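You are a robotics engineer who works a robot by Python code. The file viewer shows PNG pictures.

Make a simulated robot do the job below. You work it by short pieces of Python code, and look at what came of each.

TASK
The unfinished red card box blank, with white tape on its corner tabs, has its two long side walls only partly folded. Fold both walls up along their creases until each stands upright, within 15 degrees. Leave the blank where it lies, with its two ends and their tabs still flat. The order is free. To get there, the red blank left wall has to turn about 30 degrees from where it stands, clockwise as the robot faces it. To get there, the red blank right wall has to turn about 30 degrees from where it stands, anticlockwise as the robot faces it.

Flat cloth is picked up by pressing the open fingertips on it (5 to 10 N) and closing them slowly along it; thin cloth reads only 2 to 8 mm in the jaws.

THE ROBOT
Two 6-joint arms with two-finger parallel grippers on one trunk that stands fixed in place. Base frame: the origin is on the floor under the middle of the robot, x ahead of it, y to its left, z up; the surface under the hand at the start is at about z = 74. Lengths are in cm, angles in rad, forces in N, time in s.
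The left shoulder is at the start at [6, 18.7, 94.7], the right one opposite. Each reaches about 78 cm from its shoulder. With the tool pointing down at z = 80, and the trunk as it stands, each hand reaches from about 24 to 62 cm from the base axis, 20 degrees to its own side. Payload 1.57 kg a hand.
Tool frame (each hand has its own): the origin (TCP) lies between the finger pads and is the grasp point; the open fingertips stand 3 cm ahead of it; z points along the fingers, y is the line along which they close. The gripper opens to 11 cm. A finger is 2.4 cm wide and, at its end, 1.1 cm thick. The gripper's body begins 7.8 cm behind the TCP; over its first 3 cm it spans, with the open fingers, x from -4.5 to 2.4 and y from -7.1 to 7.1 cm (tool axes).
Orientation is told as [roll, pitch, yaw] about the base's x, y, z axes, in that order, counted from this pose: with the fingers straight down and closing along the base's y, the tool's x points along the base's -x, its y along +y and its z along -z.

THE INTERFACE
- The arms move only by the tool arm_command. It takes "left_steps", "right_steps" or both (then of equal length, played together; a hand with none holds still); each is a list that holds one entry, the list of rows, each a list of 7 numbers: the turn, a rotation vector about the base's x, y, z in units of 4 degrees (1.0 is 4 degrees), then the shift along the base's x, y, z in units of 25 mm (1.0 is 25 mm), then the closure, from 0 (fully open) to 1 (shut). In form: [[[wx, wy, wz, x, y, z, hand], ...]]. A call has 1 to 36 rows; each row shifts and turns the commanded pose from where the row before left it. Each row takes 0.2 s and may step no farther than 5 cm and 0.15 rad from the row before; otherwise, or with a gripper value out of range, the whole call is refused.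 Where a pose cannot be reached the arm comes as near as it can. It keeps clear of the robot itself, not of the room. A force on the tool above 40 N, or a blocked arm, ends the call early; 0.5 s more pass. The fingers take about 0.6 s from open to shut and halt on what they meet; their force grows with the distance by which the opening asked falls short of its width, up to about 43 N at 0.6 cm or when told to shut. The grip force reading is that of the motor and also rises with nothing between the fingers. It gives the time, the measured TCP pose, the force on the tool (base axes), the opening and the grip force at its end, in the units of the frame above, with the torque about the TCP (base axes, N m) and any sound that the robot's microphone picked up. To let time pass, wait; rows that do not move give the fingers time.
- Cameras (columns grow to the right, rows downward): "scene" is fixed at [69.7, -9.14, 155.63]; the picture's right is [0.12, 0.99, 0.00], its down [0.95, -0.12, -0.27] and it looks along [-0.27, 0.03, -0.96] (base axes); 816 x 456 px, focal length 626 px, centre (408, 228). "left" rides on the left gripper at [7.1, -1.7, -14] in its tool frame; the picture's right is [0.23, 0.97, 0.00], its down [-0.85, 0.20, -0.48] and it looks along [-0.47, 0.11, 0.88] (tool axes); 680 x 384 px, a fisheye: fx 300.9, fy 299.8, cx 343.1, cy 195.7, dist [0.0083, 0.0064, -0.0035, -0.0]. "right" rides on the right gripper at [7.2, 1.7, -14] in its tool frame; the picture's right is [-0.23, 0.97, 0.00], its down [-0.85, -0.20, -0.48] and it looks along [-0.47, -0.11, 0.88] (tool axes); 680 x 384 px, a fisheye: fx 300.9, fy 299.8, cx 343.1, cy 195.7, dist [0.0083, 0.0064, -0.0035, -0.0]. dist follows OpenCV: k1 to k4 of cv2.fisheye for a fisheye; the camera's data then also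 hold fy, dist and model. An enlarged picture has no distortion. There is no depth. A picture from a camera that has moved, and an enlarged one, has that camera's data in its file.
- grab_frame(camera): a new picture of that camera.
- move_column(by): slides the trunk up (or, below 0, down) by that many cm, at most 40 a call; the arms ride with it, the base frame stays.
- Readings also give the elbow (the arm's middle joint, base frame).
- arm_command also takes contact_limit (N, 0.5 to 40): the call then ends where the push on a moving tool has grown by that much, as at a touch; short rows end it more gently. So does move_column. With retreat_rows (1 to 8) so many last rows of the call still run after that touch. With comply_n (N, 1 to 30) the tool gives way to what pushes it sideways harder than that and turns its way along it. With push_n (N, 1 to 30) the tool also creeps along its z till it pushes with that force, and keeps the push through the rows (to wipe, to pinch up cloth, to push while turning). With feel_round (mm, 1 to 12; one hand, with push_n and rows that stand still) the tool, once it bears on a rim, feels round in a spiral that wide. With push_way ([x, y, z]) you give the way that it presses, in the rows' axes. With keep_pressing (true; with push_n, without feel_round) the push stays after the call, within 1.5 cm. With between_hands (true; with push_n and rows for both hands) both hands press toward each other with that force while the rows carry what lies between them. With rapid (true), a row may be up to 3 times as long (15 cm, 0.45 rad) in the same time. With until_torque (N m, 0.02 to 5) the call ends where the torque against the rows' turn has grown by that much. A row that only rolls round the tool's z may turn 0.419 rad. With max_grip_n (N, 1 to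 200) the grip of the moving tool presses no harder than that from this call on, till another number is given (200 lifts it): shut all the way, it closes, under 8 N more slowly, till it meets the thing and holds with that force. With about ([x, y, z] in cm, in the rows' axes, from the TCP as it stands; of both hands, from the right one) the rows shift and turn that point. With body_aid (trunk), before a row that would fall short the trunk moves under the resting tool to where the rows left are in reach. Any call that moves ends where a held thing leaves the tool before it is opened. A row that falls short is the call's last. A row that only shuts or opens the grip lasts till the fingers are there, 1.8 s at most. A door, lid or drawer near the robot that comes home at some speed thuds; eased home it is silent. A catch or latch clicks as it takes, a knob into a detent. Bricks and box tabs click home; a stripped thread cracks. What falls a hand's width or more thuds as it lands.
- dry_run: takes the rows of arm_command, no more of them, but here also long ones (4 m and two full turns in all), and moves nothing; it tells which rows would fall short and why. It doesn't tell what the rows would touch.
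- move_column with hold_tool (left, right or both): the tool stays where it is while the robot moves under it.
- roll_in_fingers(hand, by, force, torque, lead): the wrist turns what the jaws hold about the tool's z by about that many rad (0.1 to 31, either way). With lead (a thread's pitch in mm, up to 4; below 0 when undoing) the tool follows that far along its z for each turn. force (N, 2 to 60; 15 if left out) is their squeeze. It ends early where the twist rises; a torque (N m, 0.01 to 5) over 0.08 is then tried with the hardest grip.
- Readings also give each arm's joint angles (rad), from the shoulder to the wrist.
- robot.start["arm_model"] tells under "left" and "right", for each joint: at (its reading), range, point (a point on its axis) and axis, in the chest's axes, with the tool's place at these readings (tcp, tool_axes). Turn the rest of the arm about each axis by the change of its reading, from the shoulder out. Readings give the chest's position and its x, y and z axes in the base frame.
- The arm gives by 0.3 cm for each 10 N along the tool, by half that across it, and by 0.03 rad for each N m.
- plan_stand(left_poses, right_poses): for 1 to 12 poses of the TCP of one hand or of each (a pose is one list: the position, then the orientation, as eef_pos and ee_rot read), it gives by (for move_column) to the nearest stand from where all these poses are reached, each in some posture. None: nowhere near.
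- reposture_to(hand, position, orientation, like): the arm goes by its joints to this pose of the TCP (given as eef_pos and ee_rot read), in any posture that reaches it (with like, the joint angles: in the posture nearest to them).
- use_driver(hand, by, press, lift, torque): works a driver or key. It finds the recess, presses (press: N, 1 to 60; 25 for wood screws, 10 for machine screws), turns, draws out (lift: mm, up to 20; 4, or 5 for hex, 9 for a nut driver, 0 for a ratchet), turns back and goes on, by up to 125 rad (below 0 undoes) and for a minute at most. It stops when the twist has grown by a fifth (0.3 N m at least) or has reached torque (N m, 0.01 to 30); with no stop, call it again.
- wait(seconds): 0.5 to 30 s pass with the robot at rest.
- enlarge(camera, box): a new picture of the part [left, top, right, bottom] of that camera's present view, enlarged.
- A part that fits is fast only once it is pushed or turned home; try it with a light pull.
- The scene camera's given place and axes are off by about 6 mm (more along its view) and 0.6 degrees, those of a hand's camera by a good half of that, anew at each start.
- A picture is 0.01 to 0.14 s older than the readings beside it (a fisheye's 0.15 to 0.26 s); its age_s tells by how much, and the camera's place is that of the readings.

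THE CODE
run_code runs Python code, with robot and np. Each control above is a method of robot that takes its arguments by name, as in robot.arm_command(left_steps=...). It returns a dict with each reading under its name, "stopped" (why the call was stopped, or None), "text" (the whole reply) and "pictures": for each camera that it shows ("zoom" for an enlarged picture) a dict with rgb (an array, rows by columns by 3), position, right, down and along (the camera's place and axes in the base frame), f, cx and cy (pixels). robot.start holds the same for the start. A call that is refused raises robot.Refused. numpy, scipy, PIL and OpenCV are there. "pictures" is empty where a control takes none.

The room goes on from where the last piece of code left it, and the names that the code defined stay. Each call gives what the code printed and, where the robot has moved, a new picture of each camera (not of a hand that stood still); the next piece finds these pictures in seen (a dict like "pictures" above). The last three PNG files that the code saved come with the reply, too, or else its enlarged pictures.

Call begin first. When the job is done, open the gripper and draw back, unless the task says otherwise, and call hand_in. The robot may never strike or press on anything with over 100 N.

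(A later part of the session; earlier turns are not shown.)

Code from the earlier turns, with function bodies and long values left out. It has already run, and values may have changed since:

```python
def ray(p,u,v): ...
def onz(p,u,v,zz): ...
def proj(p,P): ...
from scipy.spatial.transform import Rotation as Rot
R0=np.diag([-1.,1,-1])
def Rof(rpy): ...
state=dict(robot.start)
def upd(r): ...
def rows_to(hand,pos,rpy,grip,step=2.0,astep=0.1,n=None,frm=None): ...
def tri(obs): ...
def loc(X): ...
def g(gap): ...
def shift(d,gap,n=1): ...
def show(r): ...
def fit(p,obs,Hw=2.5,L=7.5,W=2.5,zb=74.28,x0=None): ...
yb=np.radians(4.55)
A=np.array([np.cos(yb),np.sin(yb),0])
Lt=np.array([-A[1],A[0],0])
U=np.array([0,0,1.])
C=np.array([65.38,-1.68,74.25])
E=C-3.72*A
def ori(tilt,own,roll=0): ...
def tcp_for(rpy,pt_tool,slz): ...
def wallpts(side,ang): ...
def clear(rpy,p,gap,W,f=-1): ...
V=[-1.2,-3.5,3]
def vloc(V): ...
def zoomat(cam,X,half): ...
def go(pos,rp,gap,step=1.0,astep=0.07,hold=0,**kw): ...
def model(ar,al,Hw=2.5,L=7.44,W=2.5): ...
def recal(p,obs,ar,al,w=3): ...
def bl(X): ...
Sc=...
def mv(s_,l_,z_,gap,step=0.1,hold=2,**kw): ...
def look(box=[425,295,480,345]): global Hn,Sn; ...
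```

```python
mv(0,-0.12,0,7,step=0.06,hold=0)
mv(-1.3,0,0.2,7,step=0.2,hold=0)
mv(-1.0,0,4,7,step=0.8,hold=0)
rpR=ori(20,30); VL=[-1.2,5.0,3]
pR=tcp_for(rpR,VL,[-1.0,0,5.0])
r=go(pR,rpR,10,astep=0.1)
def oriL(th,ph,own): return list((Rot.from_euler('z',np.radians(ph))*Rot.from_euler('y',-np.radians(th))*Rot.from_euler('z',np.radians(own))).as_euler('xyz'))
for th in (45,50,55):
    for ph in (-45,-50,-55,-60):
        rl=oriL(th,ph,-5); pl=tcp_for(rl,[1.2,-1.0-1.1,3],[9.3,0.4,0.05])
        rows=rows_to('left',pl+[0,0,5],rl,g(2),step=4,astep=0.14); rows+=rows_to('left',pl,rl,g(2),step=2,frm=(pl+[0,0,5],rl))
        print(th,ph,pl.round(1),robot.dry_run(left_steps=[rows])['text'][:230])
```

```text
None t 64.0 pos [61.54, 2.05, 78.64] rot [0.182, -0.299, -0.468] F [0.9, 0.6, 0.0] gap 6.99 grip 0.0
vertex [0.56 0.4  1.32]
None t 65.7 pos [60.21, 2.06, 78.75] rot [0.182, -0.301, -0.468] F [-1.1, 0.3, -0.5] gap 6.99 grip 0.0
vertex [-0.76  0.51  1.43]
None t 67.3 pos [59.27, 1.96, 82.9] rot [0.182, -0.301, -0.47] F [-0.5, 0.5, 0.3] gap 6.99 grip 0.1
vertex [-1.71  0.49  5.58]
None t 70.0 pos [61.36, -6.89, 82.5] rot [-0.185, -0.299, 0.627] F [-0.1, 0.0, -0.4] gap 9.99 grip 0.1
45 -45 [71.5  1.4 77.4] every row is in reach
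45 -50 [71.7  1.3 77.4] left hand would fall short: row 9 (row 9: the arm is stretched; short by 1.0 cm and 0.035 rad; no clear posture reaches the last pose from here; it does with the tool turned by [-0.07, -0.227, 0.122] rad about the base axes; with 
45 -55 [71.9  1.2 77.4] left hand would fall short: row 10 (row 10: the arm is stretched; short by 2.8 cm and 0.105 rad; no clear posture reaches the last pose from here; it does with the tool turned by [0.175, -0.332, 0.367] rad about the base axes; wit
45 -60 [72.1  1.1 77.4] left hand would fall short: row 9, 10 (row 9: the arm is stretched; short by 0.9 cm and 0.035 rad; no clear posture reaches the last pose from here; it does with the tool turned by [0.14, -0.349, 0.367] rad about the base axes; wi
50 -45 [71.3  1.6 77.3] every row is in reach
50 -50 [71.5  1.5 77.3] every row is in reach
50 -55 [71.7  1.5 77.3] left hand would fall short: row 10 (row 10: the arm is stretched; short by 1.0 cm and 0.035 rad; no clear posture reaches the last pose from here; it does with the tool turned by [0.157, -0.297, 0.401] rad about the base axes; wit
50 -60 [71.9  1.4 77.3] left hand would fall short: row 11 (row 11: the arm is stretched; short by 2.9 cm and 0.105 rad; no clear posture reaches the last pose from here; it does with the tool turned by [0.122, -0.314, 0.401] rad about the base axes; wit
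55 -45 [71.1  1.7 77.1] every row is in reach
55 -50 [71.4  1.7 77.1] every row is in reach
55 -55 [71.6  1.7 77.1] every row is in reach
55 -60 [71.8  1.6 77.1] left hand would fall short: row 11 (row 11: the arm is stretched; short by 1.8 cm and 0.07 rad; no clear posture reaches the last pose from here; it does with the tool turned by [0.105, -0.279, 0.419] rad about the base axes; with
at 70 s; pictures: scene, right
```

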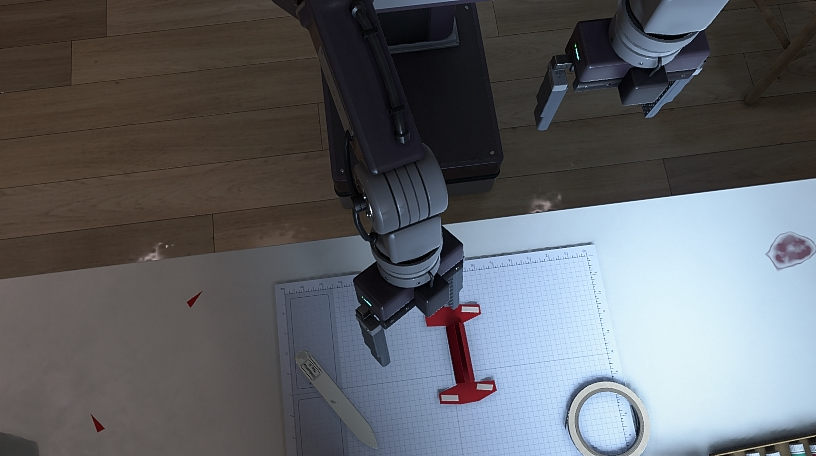

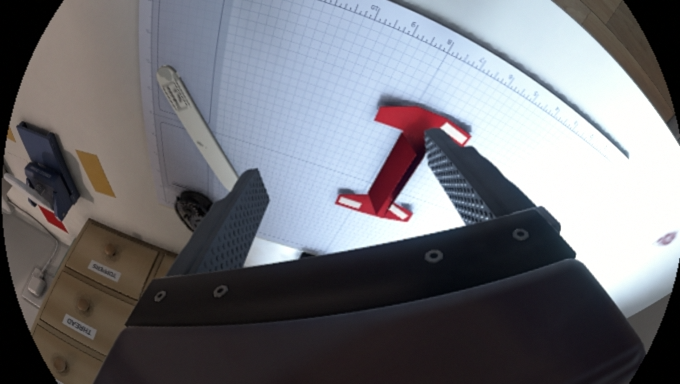

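```python
def sc(box=[400,290,520,410]):
    p=robot.enlarge(camera="scene", box=box)['pictures']['zoom']
    for k in('position','right','down','along'): p[k]=Sc[k]
    return p
S11=sc()
def boxpts(x0,x1,y0,y1,z0,z1,st=0.4):
    gx=[np.linspace(a,b,max(2,int((b-a)/st)+1)) for a,b in((x0,x1),(y0,y1),(z0,z1))]
    return np.stack(np.meshgrid(*gx),-1).reshape(-1,3)
def handpts(p,rp,gap,camy):
    h_=gap/2
    parts=[boxpts(-1.2,1.2,h_,h_+1.1,0.8,3,0.15),boxpts(-1.2,1.2,-h_-1.1,-h_,0.8,3,0.15),boxpts(-1.2,1.2,h_,h_+1.7,-8,0.8,0.2),boxpts(-1.2,1.2,-h_-1.7,-h_,-8,0.8,0.2),
      boxpts(-2.4,2.4,-max(5.8,h_+1.7),max(5.8,h_+1.7),-13,-7.8),boxpts(-4.5,-2.4,-1.8,1.8,-12,-7.8),boxpts(-3.5,3.5,-3.5,3.5,-26,-13,0.7),boxpts(2.4,9.3,camy-2.3,camy+2.3,-18,-12.5,0.7)]
    return np.concatenate(parts)@Rof(rp).T+p
from scipy.spatial import cKDTree
WLup=np.array([E+s_*A+1.25*Lt+t*(np.cos(a)*Lt+np.sin(a)*U) for s_ in np.arange(0,7.45,0.124) for t in np.arange(0.2,2.51,0.1) for a in np.radians([85,90,100,110])])
for th,ph,own,gp in ((50,-50,5,1.5),(50,-50,-5,1.5),(52,-51,5,1.5),(52,-51,0,0),(55,-53,5,1.5),(48,-48,5,1.5)):
    rl=oriL(th,ph,own); pl=tcp_for(rl,[1.2,-gp/2-1.1,3],[9.3,0.3,0.05])
    HL=handpts(pl,rl,gp,-1.7); t_=cKDTree(HL)
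    out=[]
    for rr,vv in((rpR,[0.5,-0.2,1.35]),(ori(20,0),[2.0,0.3,1.35])):
        HR=handpts(tcp_for(rr,VL,vv),rr,10,1.7); out.append(round(t_.query(HR)[0].min(),1))
    far=bl(pl+Rof(rl)@np.array([1.2,gp/2+1.1,3])); nearpad=bl(pl+Rof(rl)@np.array([1.2,-gp/2,3]))
    body=HL[(HL-pl)@Rof(rl)[:,2]<-7.7]
    roll=np.hypot(HL[:,0]-75.7,HL[:,1]-15.5)<7
    print(th,ph,own,gp,'hands',out,'wall',t_.query(WLup)[0].min().round(2),'far finger',far,'near pad',nearpad,'body low',(body[:,2].min()-74.25).round(1),'over roll',(HL[roll,2].min()-74.25).round(1) if roll.any() else None)
```

```text
50 -50 5 1.5 hands [np.float64(4.9), np.float64(3.0)] wall 0.28 far finger [12.18  2.61 -0.2 ] near pad [10.16  0.99 -0.02] body low 3.7 over roll 5.6
50 -50 -5 1.5 hands [np.float64(4.9), np.float64(2.8)] wall 0.2 far finger [12.42  2.27  0.3 ] near pad [10.23  0.89  0.12] body low 3.7 over roll 6.6
52 -51 5 1.5 hands [np.float64(5.0), np.float64(3.2)] wall 0.32 far finger [12.23  2.55 -0.2 ] near pad [10.17  0.97 -0.03] body low 3.1 over roll 5.2
52 -51 0 0 hands [np.float64(4.4), np.float64(2.4)] wall 0.28 far finger [11.11  1.54  0.05] near pad [10.21  0.92  0.05] body low 3.2 over roll None
55 -53 5 1.5 hands [np.float64(5.4), np.float64(3.5)] wall 0.39 far finger [12.31  2.43 -0.21] near pad [10.2   0.93 -0.03] body low 2.2 over roll 4.7
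48 -48 5 1.5 hands [np.float64(4.5), np.float64(2.6)] wall 0.2 far finger [12.09  2.71 -0.19] near pad [10.13  1.02 -0.02] body low 4.3 over roll 6.2
at 70 s; pictures: 108_zoom.png
```

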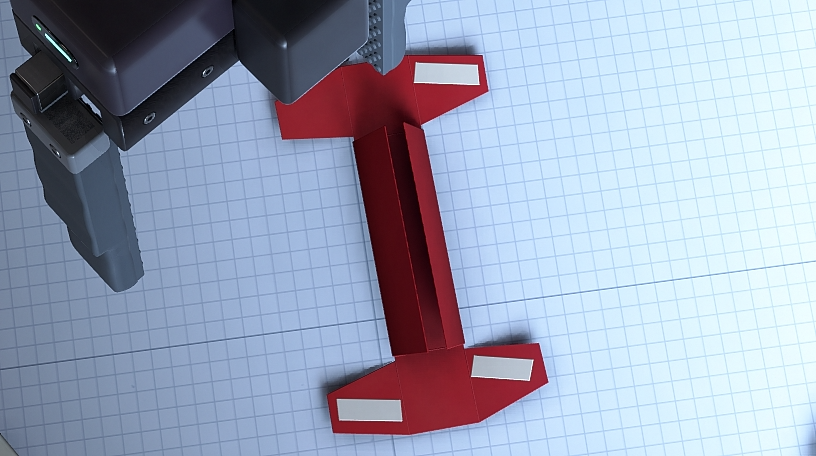

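```python
def setframe(p,o):
    global C,E,A,Lt,yb
    q={k:onz(p,*v,74.28) for k,v in o.items()}
    n=(q['b_nr']+q['b_nl'])/2; f=(q['b_fr']+q['b_fl'])/2
    yb=np.arctan2(*(f-n)[[1,0]]); A=np.array([np.cos(yb),np.sin(yb),0]); Lt=np.array([-A[1],A[0],0]); C=(n+f)/2; C[2]=74.25; E=C-3.72*A
    print('C',C.round(2),'yaw',np.degrees(yb).round(2))
C0=C.copy()
setframe(S11,{'b_nr':(354,141),'b_nl':(424,129),'b_fr':(394,355),'b_fl':(464,343)})
rl=oriL(52,-52,-3); VH=[1.2,-1.1,3]
pl=tcp_for(rl,VH,[9.0,0.1,0.05])
def showL(r): print(r['stopped'],'t',r['t'],'L pos',r['left_eef_pos'],'rot',r['left_ee_rot'],'F',r['left_contact_force'],r.get('left_mean force'),'gap',r['left_finger_gap'],'j',r['left_joint angles'])
p1=pl+[-6,8,11]; p2=pl+[0,0,3.5]
rows=rows_to('left',p1,rl,1.0,step=1.5,astep=0.07); rows+=rows_to('left',p2,rl,1.0,step=1.2,frm=(p1,rl))
d=robot.dry_run(left_steps=[rows])['text'];print(len(rows),d,pl)
print(robot.dry_run(left_steps=[rows+[[0,0,0,0,0,-1.5,1]]])['text'])
if 'every row' in d:
    r=upd(robot.arm_command(left_steps=[rows]));showL(r);show(r)
    S12=sc([400,290,560,430])
```

```text
C [65.43 -1.53 74.25] yaw 2.39
30 every row is in reach [70.53606412  0.6810967  77.13666683]
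every row is in reach
None t 77.1 L pos [70.55, 0.53, 80.89] rot [0.068, -0.907, -0.999] F [-1.2, -0.8, 0.0] None gap 0.0 j [-0.059, 1.204, 0.0, 0.724, 0.984, 0.789, -1.482]
None t 77.1 pos [61.38, -6.89, 82.52] rot [-0.181, -0.299, 0.624] F [0.5, 1.0, 0.7] gap 9.99 grip 0.1
at 77 s; pictures: scene, left, 112_zoom.png
```

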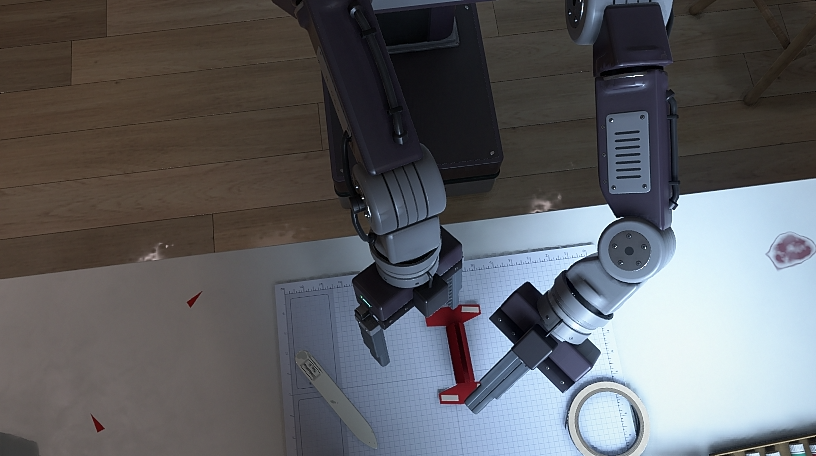

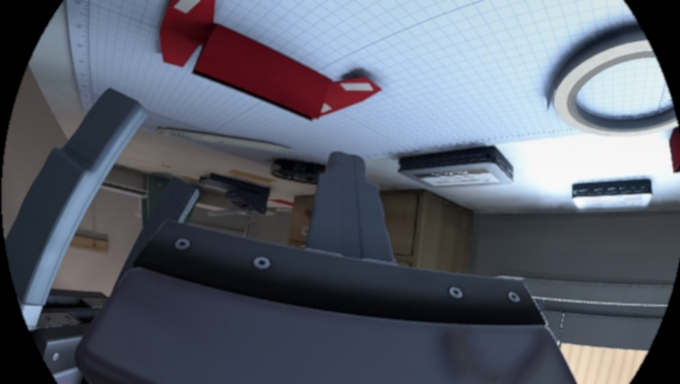

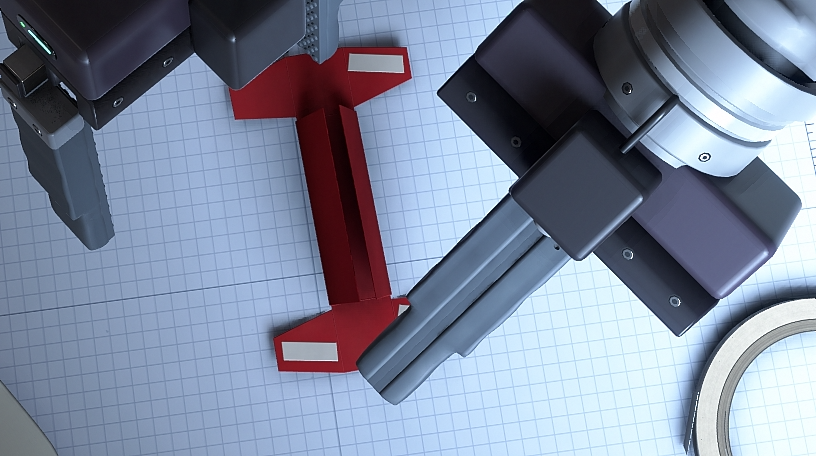

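```python
def lloc(Vv): return bl(np.array(state['left_eef_pos'])+Rof(state['left_ee_rot'])@np.array(Vv))
print(lloc([-1.2,-1.1,3]),lloc([-1.2,1.1,3]),lloc(VH))
zt=74.25+lloc([-1.2,0,3])[2]
print(bl(onz(S12,356,367,zt)),bl(onz(S12,396,405,zt)))
def mvL(s_,l_,z_,step=0.2,hold=2,**kw):
    d=s_*A+l_*Lt+z_*U; n=int(max(1,np.ceil(np.linalg.norm(d)/step)))
    r=upd(robot.arm_command(left_steps=[shift(d,0,n)+shift([0,0,0],0)*hold],**kw));showL(r);print('left low corner',lloc(VH));return r
mvL(0,0,-2.5,step=0.4,contact_limit=4)
S13=sc([420,345,530,425])
pcL=robot.grab_frame(camera='left')['pictures']['left']
L13=robot.enlarge(camera='left',box=[270,70,430,210])['pictures']['zoom']
```

```text
[ 9.75 -1.33  5.7 ] [11.58 -0.12  5.79] [ 9.   -0.05  3.8 ]
[ 9.83 -1.17  5.74] [11.39  0.02  5.74]
None t 79.1 L pos [70.48, 0.56, 78.33] rot [0.067, -0.907, -0.995] F [0.2, 0.0, -0.1] [0.03, 0.07, -0.11] gap 0.0 j [-0.058, 1.255, 0.0, 0.717, 1.023, 0.768, -1.534]
left low corner [ 8.94 -0.02  1.25]
at 79 s; pictures: scene, left, 115_zoom.png, 117_zoom.png
```

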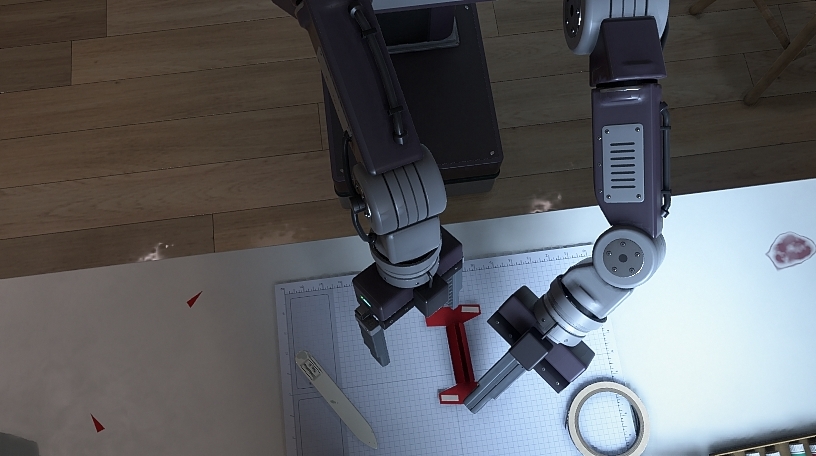

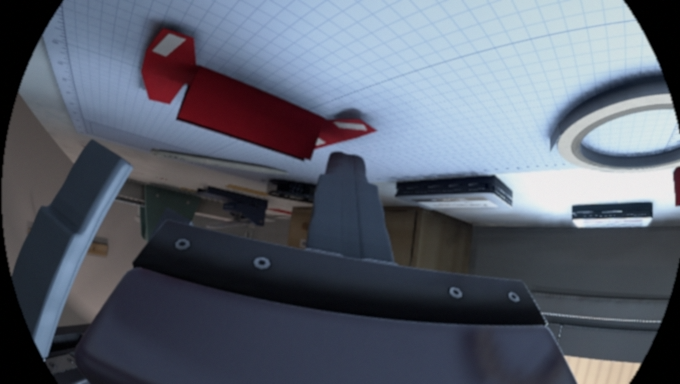

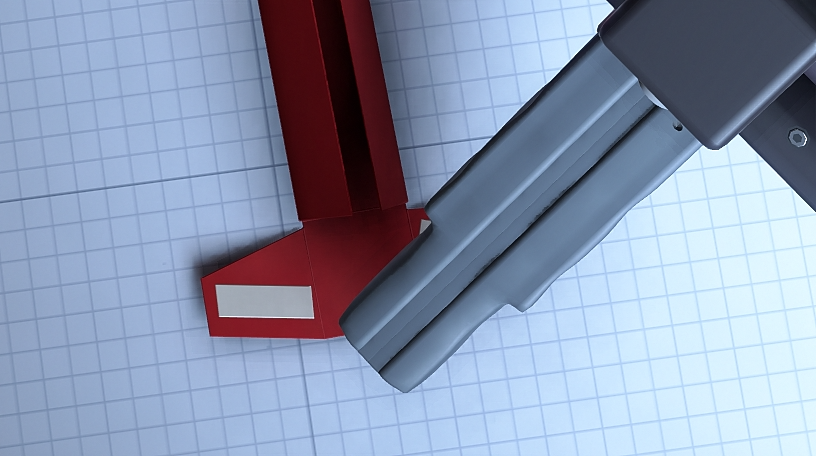

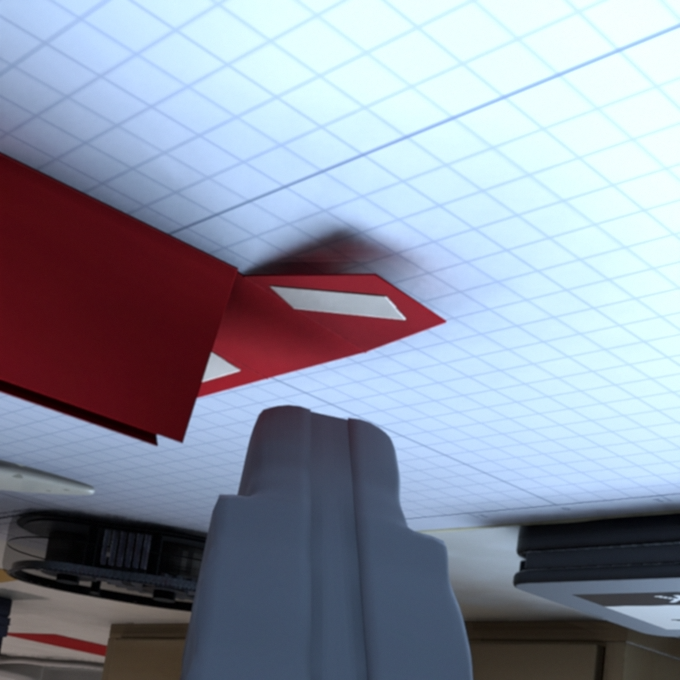

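```python
mvL(-0.1,0,-0.6,step=0.15,hold=0,contact_limit=3)
r=mvL(0,0,-1.0,step=0.05,hold=0,contact_limit=2.5)
S14=sc([400,290,530,425])
L14=robot.enlarge(camera='left',box=[120,10,420,210])['pictures']['zoom']
```

```text
None t 80.4 L pos [70.53, 0.6, 77.75] rot [0.069, -0.905, -0.999] F [-0.2, -0.1, 0.3] None gap 0.0 j [-0.059, 1.262, 0.0, 0.726, 1.037, 0.759, -1.553]
left low corner [8.98 0.02 0.66]
stopped in row 16 (left hand): the force on the tool changed by as much as was asked; the commanded pose now lies on the row's line, as far along as the tool got t 84.1 L pos [70.44, 0.52, 77.16] rot [0.069, -0.905, -0.999] F [0.0, 0.3, 1.0] None gap 0.0 j [-0.058, 1.274, 0.0, 0.724, 1.047, 0.754, -1.567]
left low corner [ 8.89 -0.05  0.07]
at 84 s; pictures: scene, left, 121_zoom.png, 122_zoom.png
```

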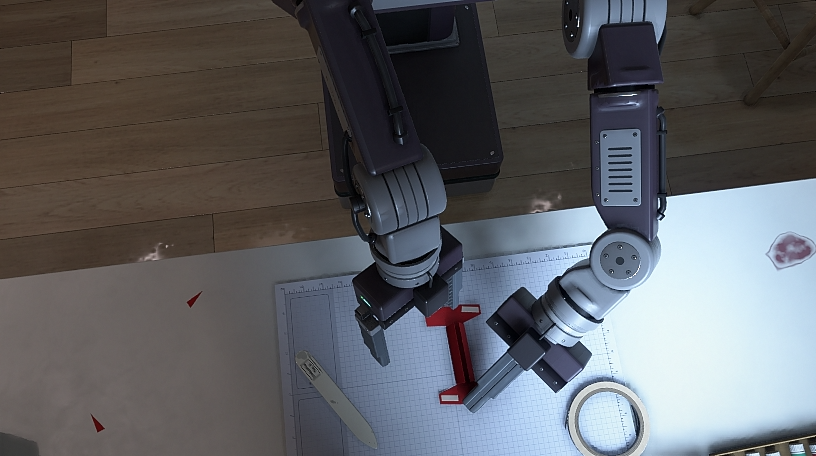

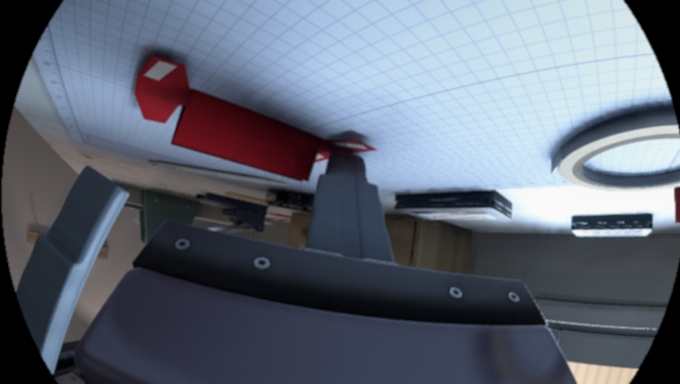

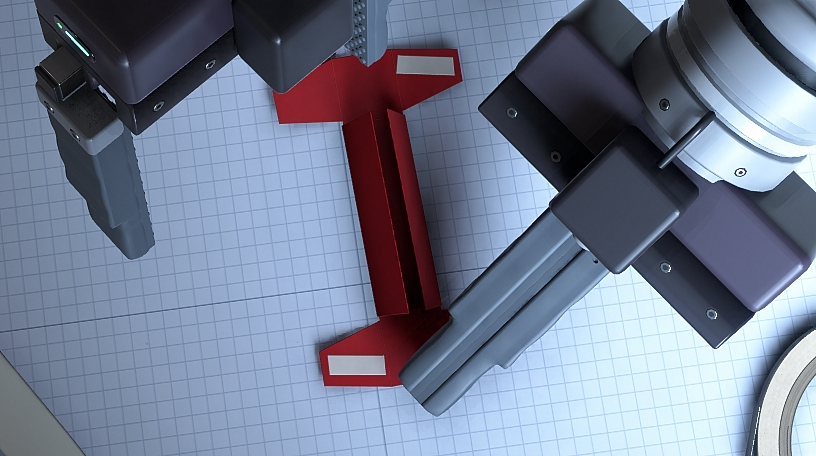

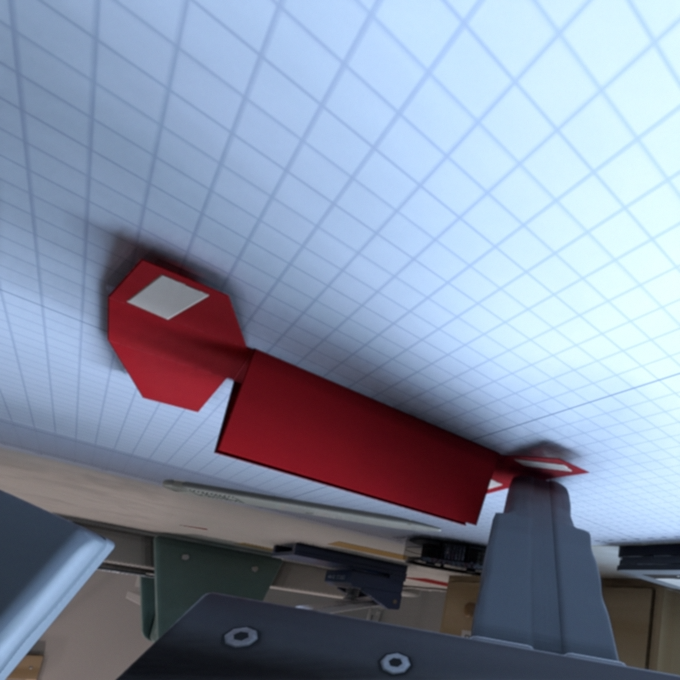

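```python
r=upd(robot.arm_command(left_steps=[shift([0,0,0],0)*6],push_n=6,push_way=[0,0,-1],keep_pressing=True));showL(r);print(lloc(VH));print(r['text'][-400:])
S15=sc([415,295,505,410])
H15=zoomat('right',C+U*1.2,70)
L15=robot.enlarge(camera='left',box=[130,40,390,200])['pictures']['zoom']
```

```text
None t 85.4 L pos [70.51, 0.62, 77.1] rot [0.072, -0.911, -1.0] F [-0.4, 0.2, 6.5] [-0.33, -0.04, 5.11] gap 0.0 j [-0.056, 1.283, 0.0, 0.716, 1.052, 0.756, -1.571]
[8.98 0.03 0.02]
rque: [0.02, 0.02, 0.01]
right_finger_gap: 9.99
right_grip_force: 0.1
right_joint angles: [-0.236, 0.836, 0.0, 1.089, -0.077, 0.873, -0.323]
right_elbow: [28.91, -13.19, 111.41]
left joints allow a turn about the tool's z of: [1.396, -4.538]
trunk travel left (down, up): [-47.3, 51.7]
chest position: [0.19, -0.02, 94.43]
chest axes: [[1.0, 0.0, -0.0016], [0.0, 1.0, -0.0002], [0.0016, 0.0002, 1.0]]
at 85 s; pictures: scene, 125_zoom.png, 127_zoom.png, 128_zoom.png
```

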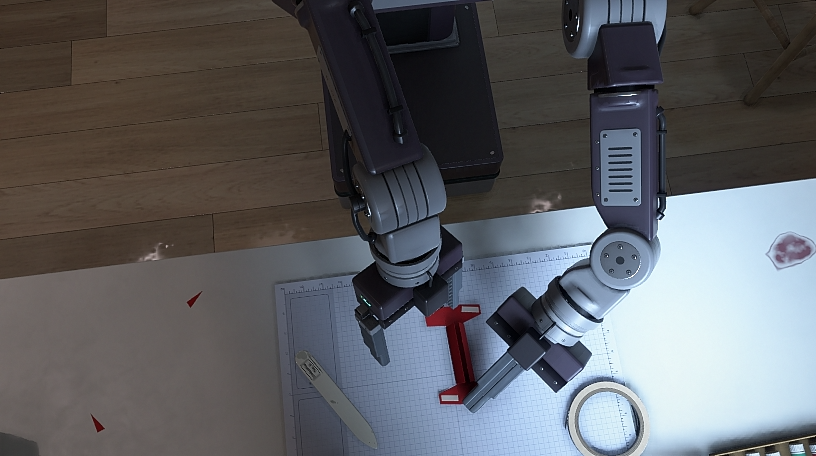

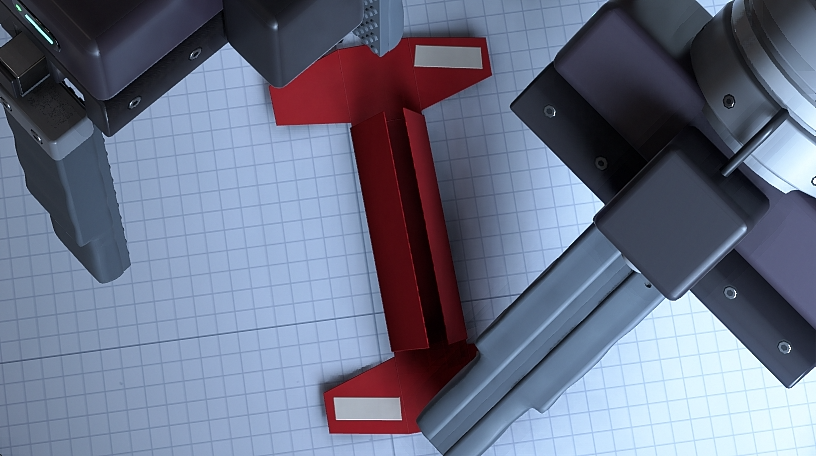

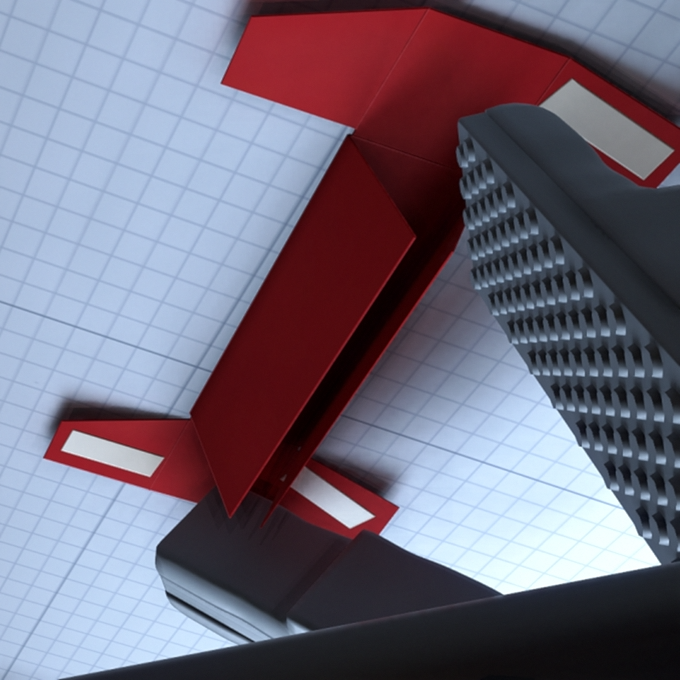

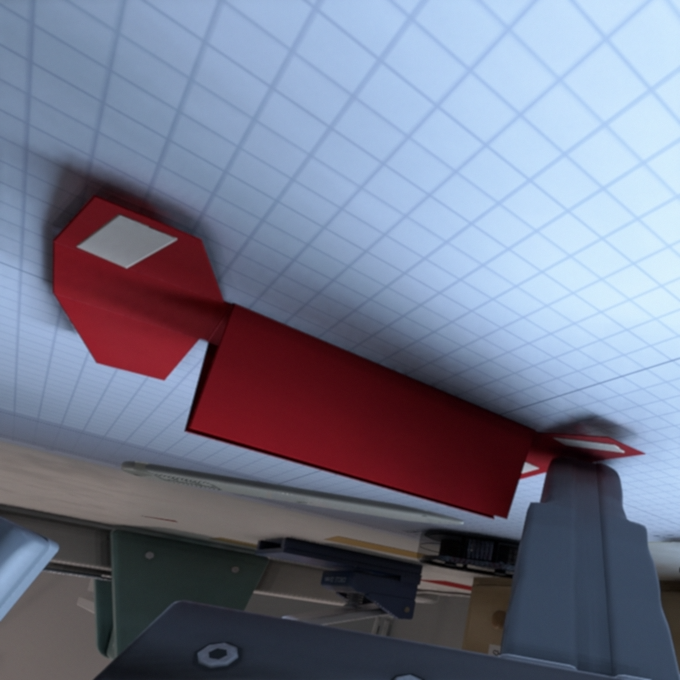

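```python
s15={'b_nr':(351,126),'b_nl':(423,113),'b_fr':(394,352),'b_fl':(467,339),'wr_n':(384,112),'wl_n':(403,108),'wr_f':(428,349),'wl_f':(447,344)}
h15={'b_nr':(351,135),'b_fr':(191,414),'wr_n':(416,238),'wr_f':(231,517),'wl_f':(264,527)}
l15={'b_nl':(233,303),'b_fl':(535,429),'wl_n':(190,429),'wl_f':(508,517)}
for k in h15:
    X,e=tri([(S15,s15[k]),(H15,h15[k])]);print(k,bl(X),e)
for k in l15:
    X,e=tri([(S15,s15[k]),(L15,l15[k])]);print('L',k,bl(X),e)
setframe(S15,{k:v for k,v in s15.items() if k[0]=='b'})
V=VL
rpR=ori(20,30)
r=go(tcp_for(rpR,VL,[-0.5,-0.1,1.9]),rpR,10,step=0.5,contact_limit=4); print(vloc(V)); showL(r)
look()
```

```text
b_nr [-0.   -1.24  0.03] [0.02, 0.02]
b_fr [ 7.44 -1.19  0.01] [0.0, 0.0]
wr_n [-0.04 -0.25  2.29] [0.04, 0.04]
wr_f [ 7.55 -0.25  2.33] [0.06, 0.06]
wl_f [7.49 0.39 2.4 ] [0.09, 0.09]
L b_nl [0.14 1.18 0.35] [0.13, 0.13]
L b_fl [7.44 1.2  0.3 ] [0.01, 0.01]
L wl_n [0.09 0.31 2.7 ] [0.1, 0.1]
L wl_f [7.57 0.33 2.59] [0.06, 0.06]
C [65.42 -1.54 74.25] yaw 2.7
None t 87.2 pos [61.69, -6.79, 79.46] rot [-0.181, -0.295, 0.596] F [-0.3, -0.4, 1.0] gap 9.99 grip 0.1
[-0.6  -0.15  1.87]
None t 87.2 L pos [70.52, 0.63, 77.1] rot [0.072, -0.911, -1.0] F [0.9, -0.2, 5.8] None gap 0.0 j [-0.056, 1.281, 0.0, 0.716, 1.051, 0.756, -1.571]
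at 87 s; pictures: scene, right, 133_zoom.png, 134_zoom.png
```

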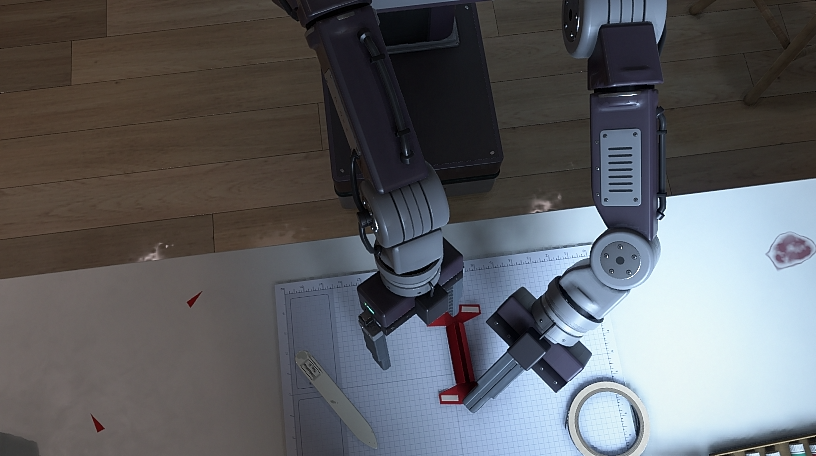

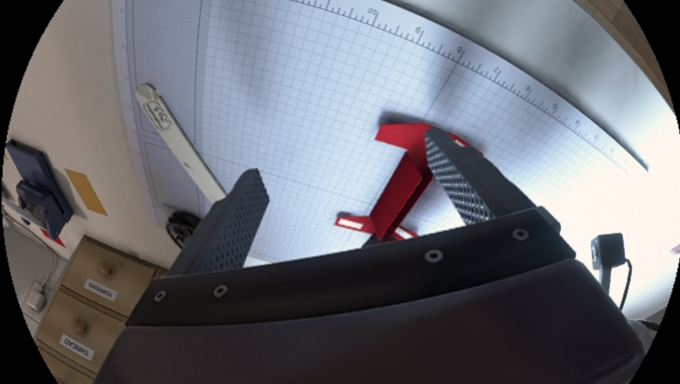

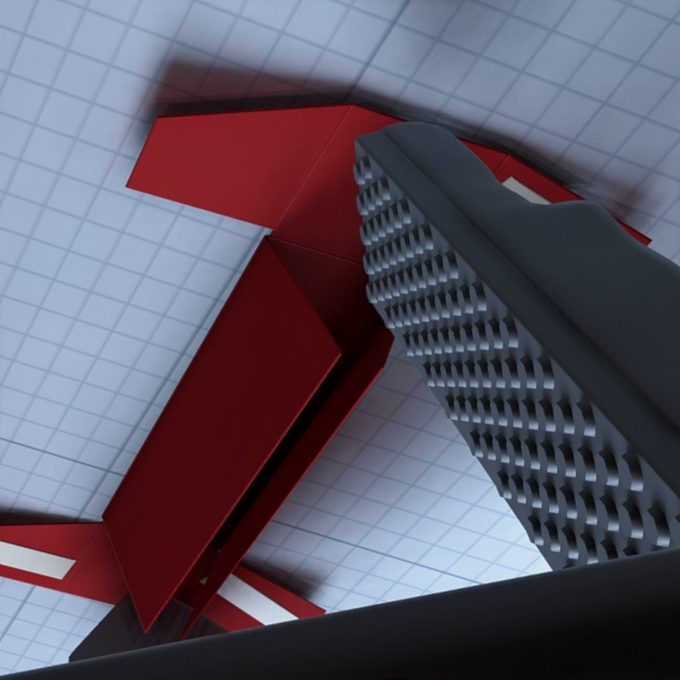

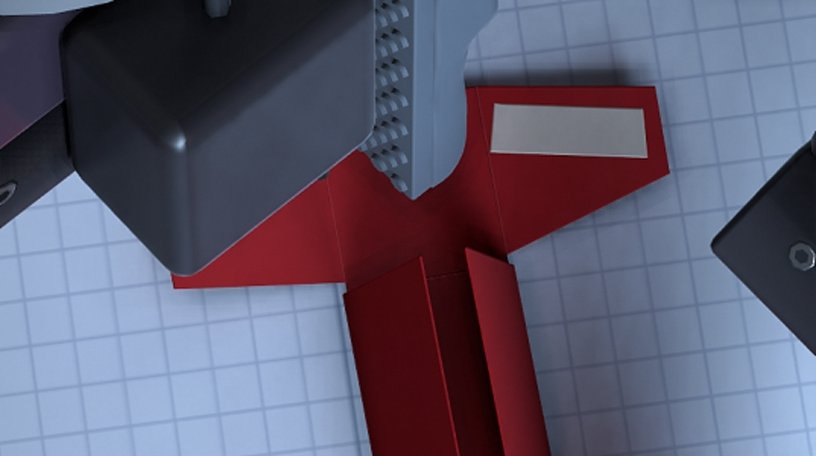

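```python
def fixs(p):
    for k in('position','right','down','along'): p[k]=Sc[k]
    return p
fixs(Sn)
print('visual vertex',bl(onz(Sn,414,200,74.25+2.0)),'nominal visual',vloc([-1.2,5.24,3]),'wall corners',bl(onz(Sn,421,258,74.25+2.32)),bl(onz(Sn,467,249,74.25+2.36)))
mv(0,-0.05,-0.5,10,contact_limit=3,hold=0)
mv(0.95,0,0,10,contact_limit=3)
look();fixs(Sn)
```

```text
visual vertex [-0.87 -0.18  2.  ] nominal visual [-0.72  0.06  1.83] wall corners [-0.01 -0.27  2.32] [-0.02  0.39  2.36]
None t 88.8 pos [61.71, -6.91, 78.83] rot [-0.181, -0.295, 0.596] F [0.9, 0.5, -0.6] gap 9.99 grip 0.0
vertex [-0.59 -0.27  1.24]
None t 91.3 pos [62.68, -6.85, 79.06] rot [-0.181, -0.295, 0.596] F [-0.4, 0.6, -0.5] gap 9.99 grip 0.1
vertex [ 0.38 -0.26  1.47]
at 91 s; pictures: scene, right, 139_zoom.png, 140_zoom.png
```

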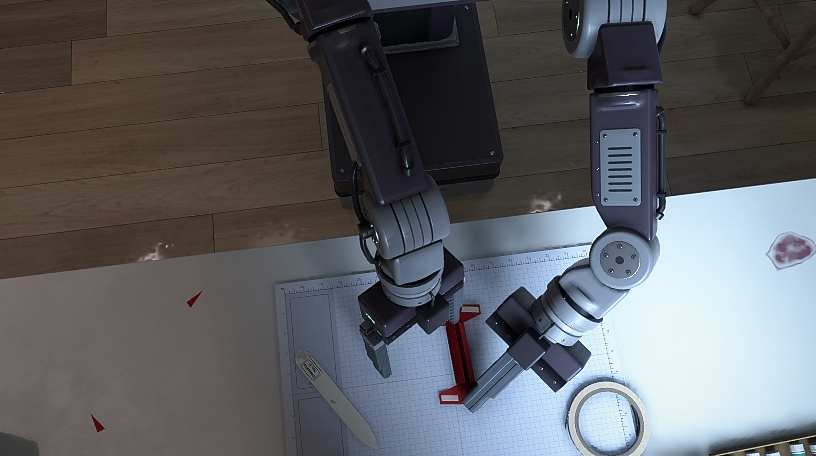

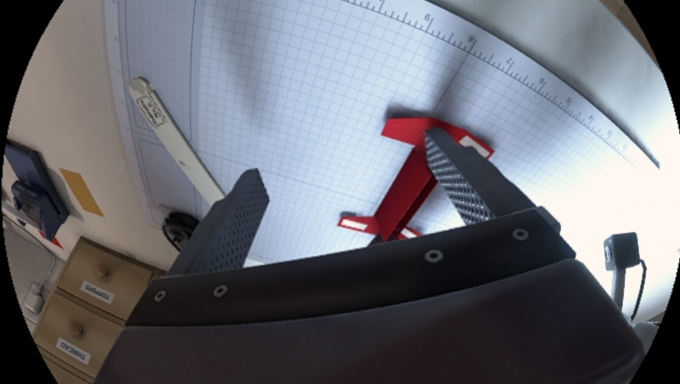

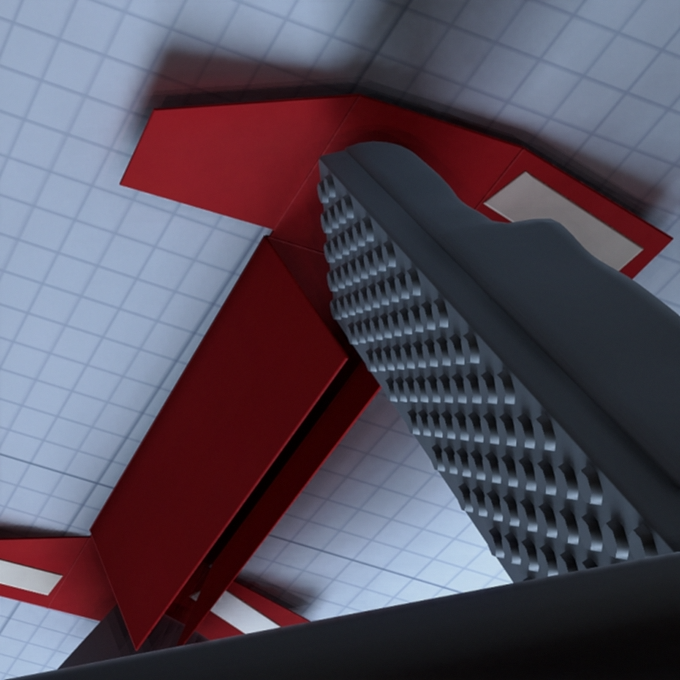

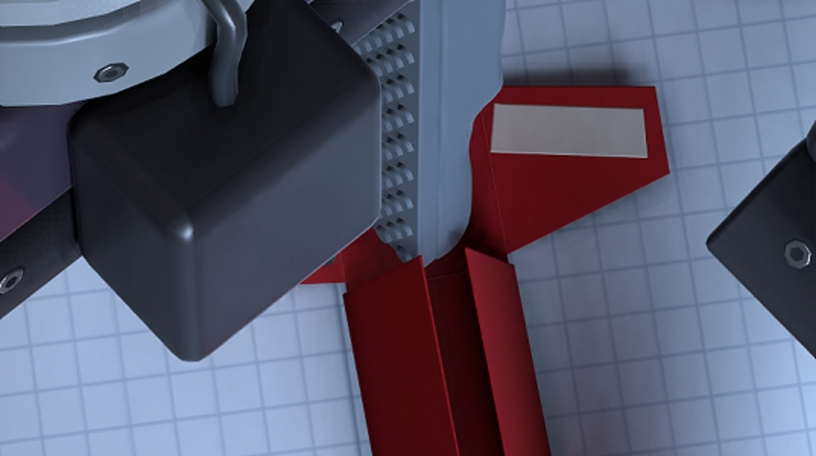

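```python
mv(0,0.15,-0.05,10,step=0.05,hold=0,contact_limit=3)
mv(0.4,0,0,10,step=0.05,contact_limit=3)
Sa=sc([425,295,480,345])
r=mv(0.15,-0.4,0,10,step=0.04,contact_limit=3); showL(r)
look();fixs(Sn)
```

```text
None t 92.3 pos [62.54, -6.87, 79.12] rot [-0.181, -0.295, 0.596] F [0.3, -0.2, 0.0] gap 9.99 grip 0.2
vertex [ 0.24 -0.27  1.53]
None t 94.5 pos [63.03, -6.69, 79.0] rot [-0.181, -0.295, 0.596] F [-0.2, 0.3, -0.1] gap 9.99 grip 0.0
vertex [ 0.74 -0.11  1.41]
None t 97.3 pos [63.26, -7.21, 78.99] rot [-0.181, -0.295, 0.596] F [-0.2, 0.2, -0.2] gap 9.99 grip 0.0
vertex [ 0.95 -0.64  1.4 ]
None t 97.3 L pos [70.48, 0.57, 77.1] rot [0.073, -0.912, -1.0] F [0.0, 0.3, 6.2] [-0.23, 0.26, 5.37] gap 0.0 j [-0.058, 1.279, 0.0, 0.723, 1.054, 0.752, -1.574]
at 97 s; pictures: scene, right, 144_zoom.png, 147_zoom.png, 148_zoom.png
```

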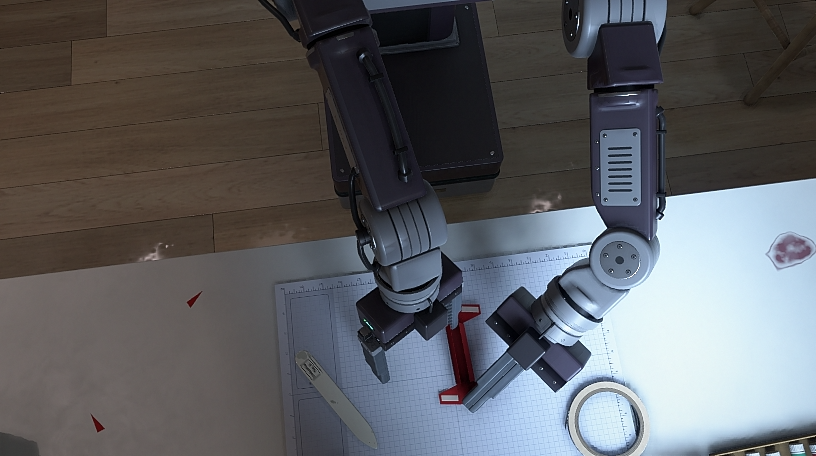

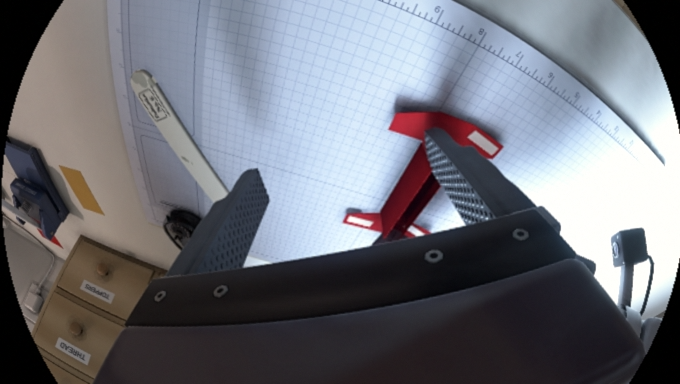

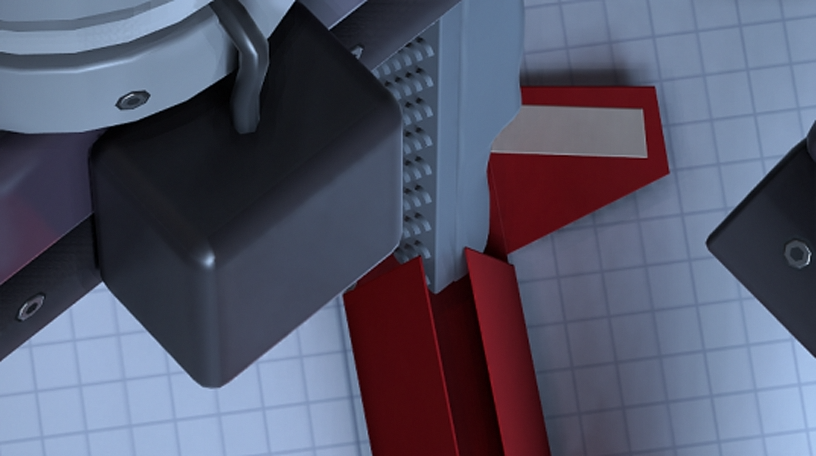

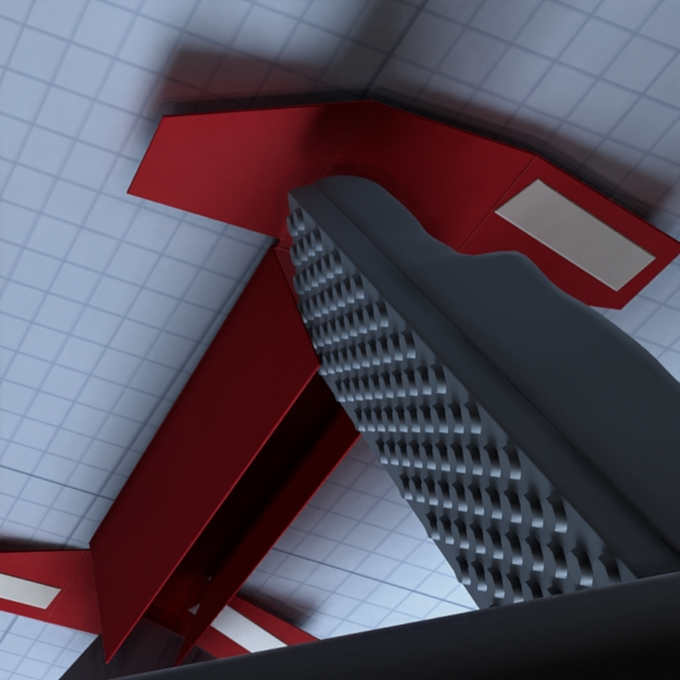

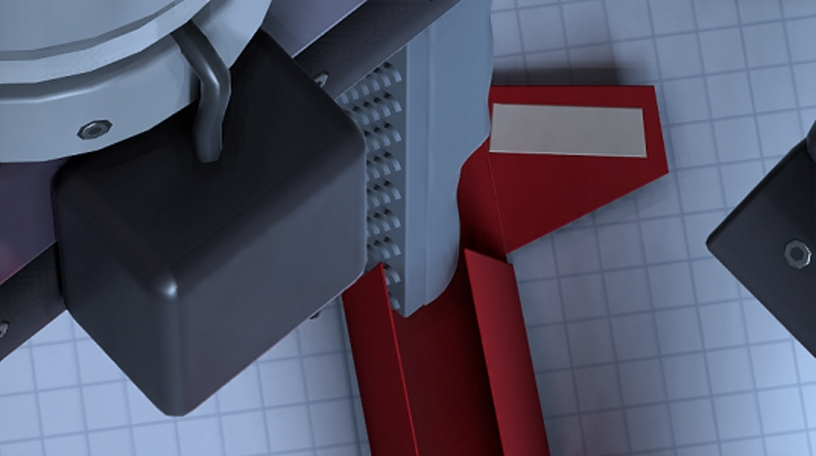

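```python
def wallang(p,uv,side):
    ss=-1 if side=='r' else 1; a=90.
    for _ in range(8):
        q=bl(onz(p,*uv,74.28+2.5*np.sin(np.radians(a)))); a=np.degrees(np.arccos(np.clip((ss*q[1]-1.25)/2.5,-1,1)))
    return round(a,1)
print(wallang(Sn,(382,264),'r'),wallang(Sn,(466,249),'l'))
r=mv(0,-0.35,0,10,step=0.04,contact_limit=3); showL(r)
Hn=zoomat('right',C+U*1.2,70)
Sn=sc([415,295,505,410])
```

```text
99.2 110.4
None t 99.7 pos [63.32, -7.41, 79.08] rot [-0.181, -0.295, 0.596] F [0.2, 0.3, -0.1] gap 10.0 grip 0.1
vertex [ 1.   -0.85  1.49]
None t 99.7 L pos [70.48, 0.57, 77.1] rot [0.073, -0.912, -1.0] F [-0.2, 0.2, 5.5] [-0.31, -0.17, 5.54] gap 0.0 j [-0.058, 1.279, 0.0, 0.721, 1.054, 0.752, -1.574]
at 100 s; pictures: scene, right, 152_zoom.png, 153_zoom.png
```

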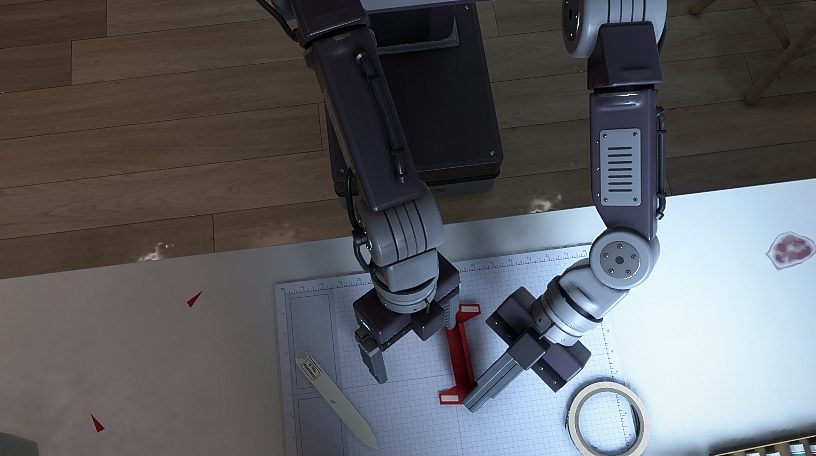

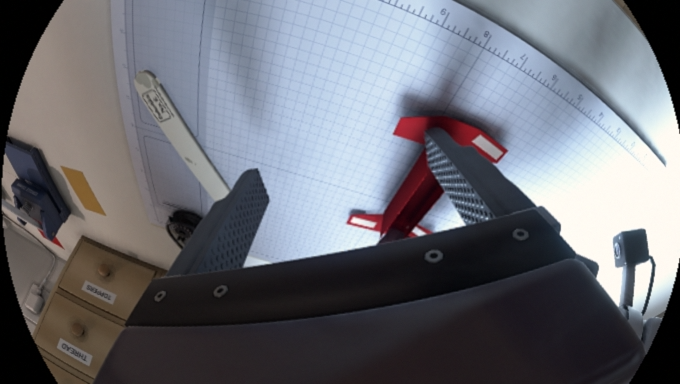

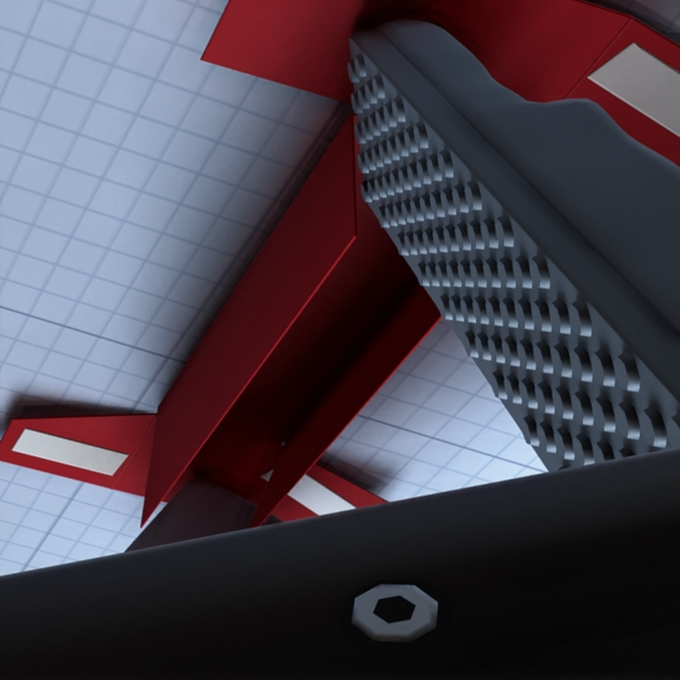

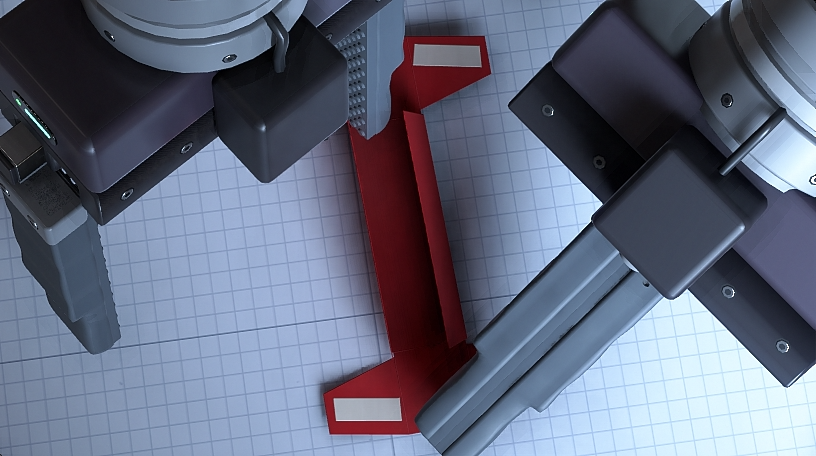

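```python
print(wallang(Sn,(393,358),'r'),wallang(Sn,(447,346),'l'))
mv(-0.3,0.3,0.2,10,step=0.1,hold=0,contact_limit=3)
def rows_about(rp1,Vv,slz1,gap,n):
    p0=np.array(state['right_eef_pos']); r0=state['right_ee_rot']; v0=p0+Rof(r0)@np.array(Vv); v1=E+slz1[0]*A+slz1[1]*Lt+slz1[2]*U
    Ra=Rot.from_euler('xyz',r0); rv=(Rot.from_euler('xyz',rp1)*Ra.inv()).as_rotvec(); rows=[]; pp=p0
    for i in range(1,n+1):
        Ri=(Rot.from_rotvec(rv*i/n)*Ra).as_matrix()@R0; pi=v0+(v1-v0)*i/n-Ri@np.array(Vv)
        rows.append(list(np.degrees(rv)/4/n)+list((pi-pp)/2.5)+[g(gap)]); pp=pi
    return rows
rp2=ori(20,0)
rows=rows_about(rp2,VL,[0.5,-0.85,1.7],10,18)
d=robot.dry_run(right_steps=[rows])['text'];print(d)
if 'every row' in d:
    r=upd(robot.arm_command(right_steps=[rows],contact_limit=3));show(r);showL(r);print(vloc(V))
Hn=zoomat('right',C+U*1.2,70)
Sn=sc([415,295,505,410])
```

```text
84.7 112.6
None t 101.2 pos [62.87, -7.16, 79.13] rot [-0.181, -0.295, 0.596] F [0.3, 0.8, 0.4] gap 9.99 grip 0.0
vertex [ 0.56 -0.58  1.54]
every row is in reach
None t 106.0 pos [60.39, -7.6, 78.54] rot [0.0, -0.356, 0.048] F [0.6, 0.6, 0.2] gap 9.99 grip 0.0
None t 106.0 L pos [70.48, 0.57, 77.1] rot [0.073, -0.912, -1.0] F [-0.8, 0.2, 4.9] None gap 0.0 j [-0.058, 1.279, 0.0, 0.721, 1.054, 0.752, -1.574]
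[ 0.58 -0.82  1.9 ]
at 106 s; pictures: scene, right, 159_zoom.png, 160_zoom.png
```

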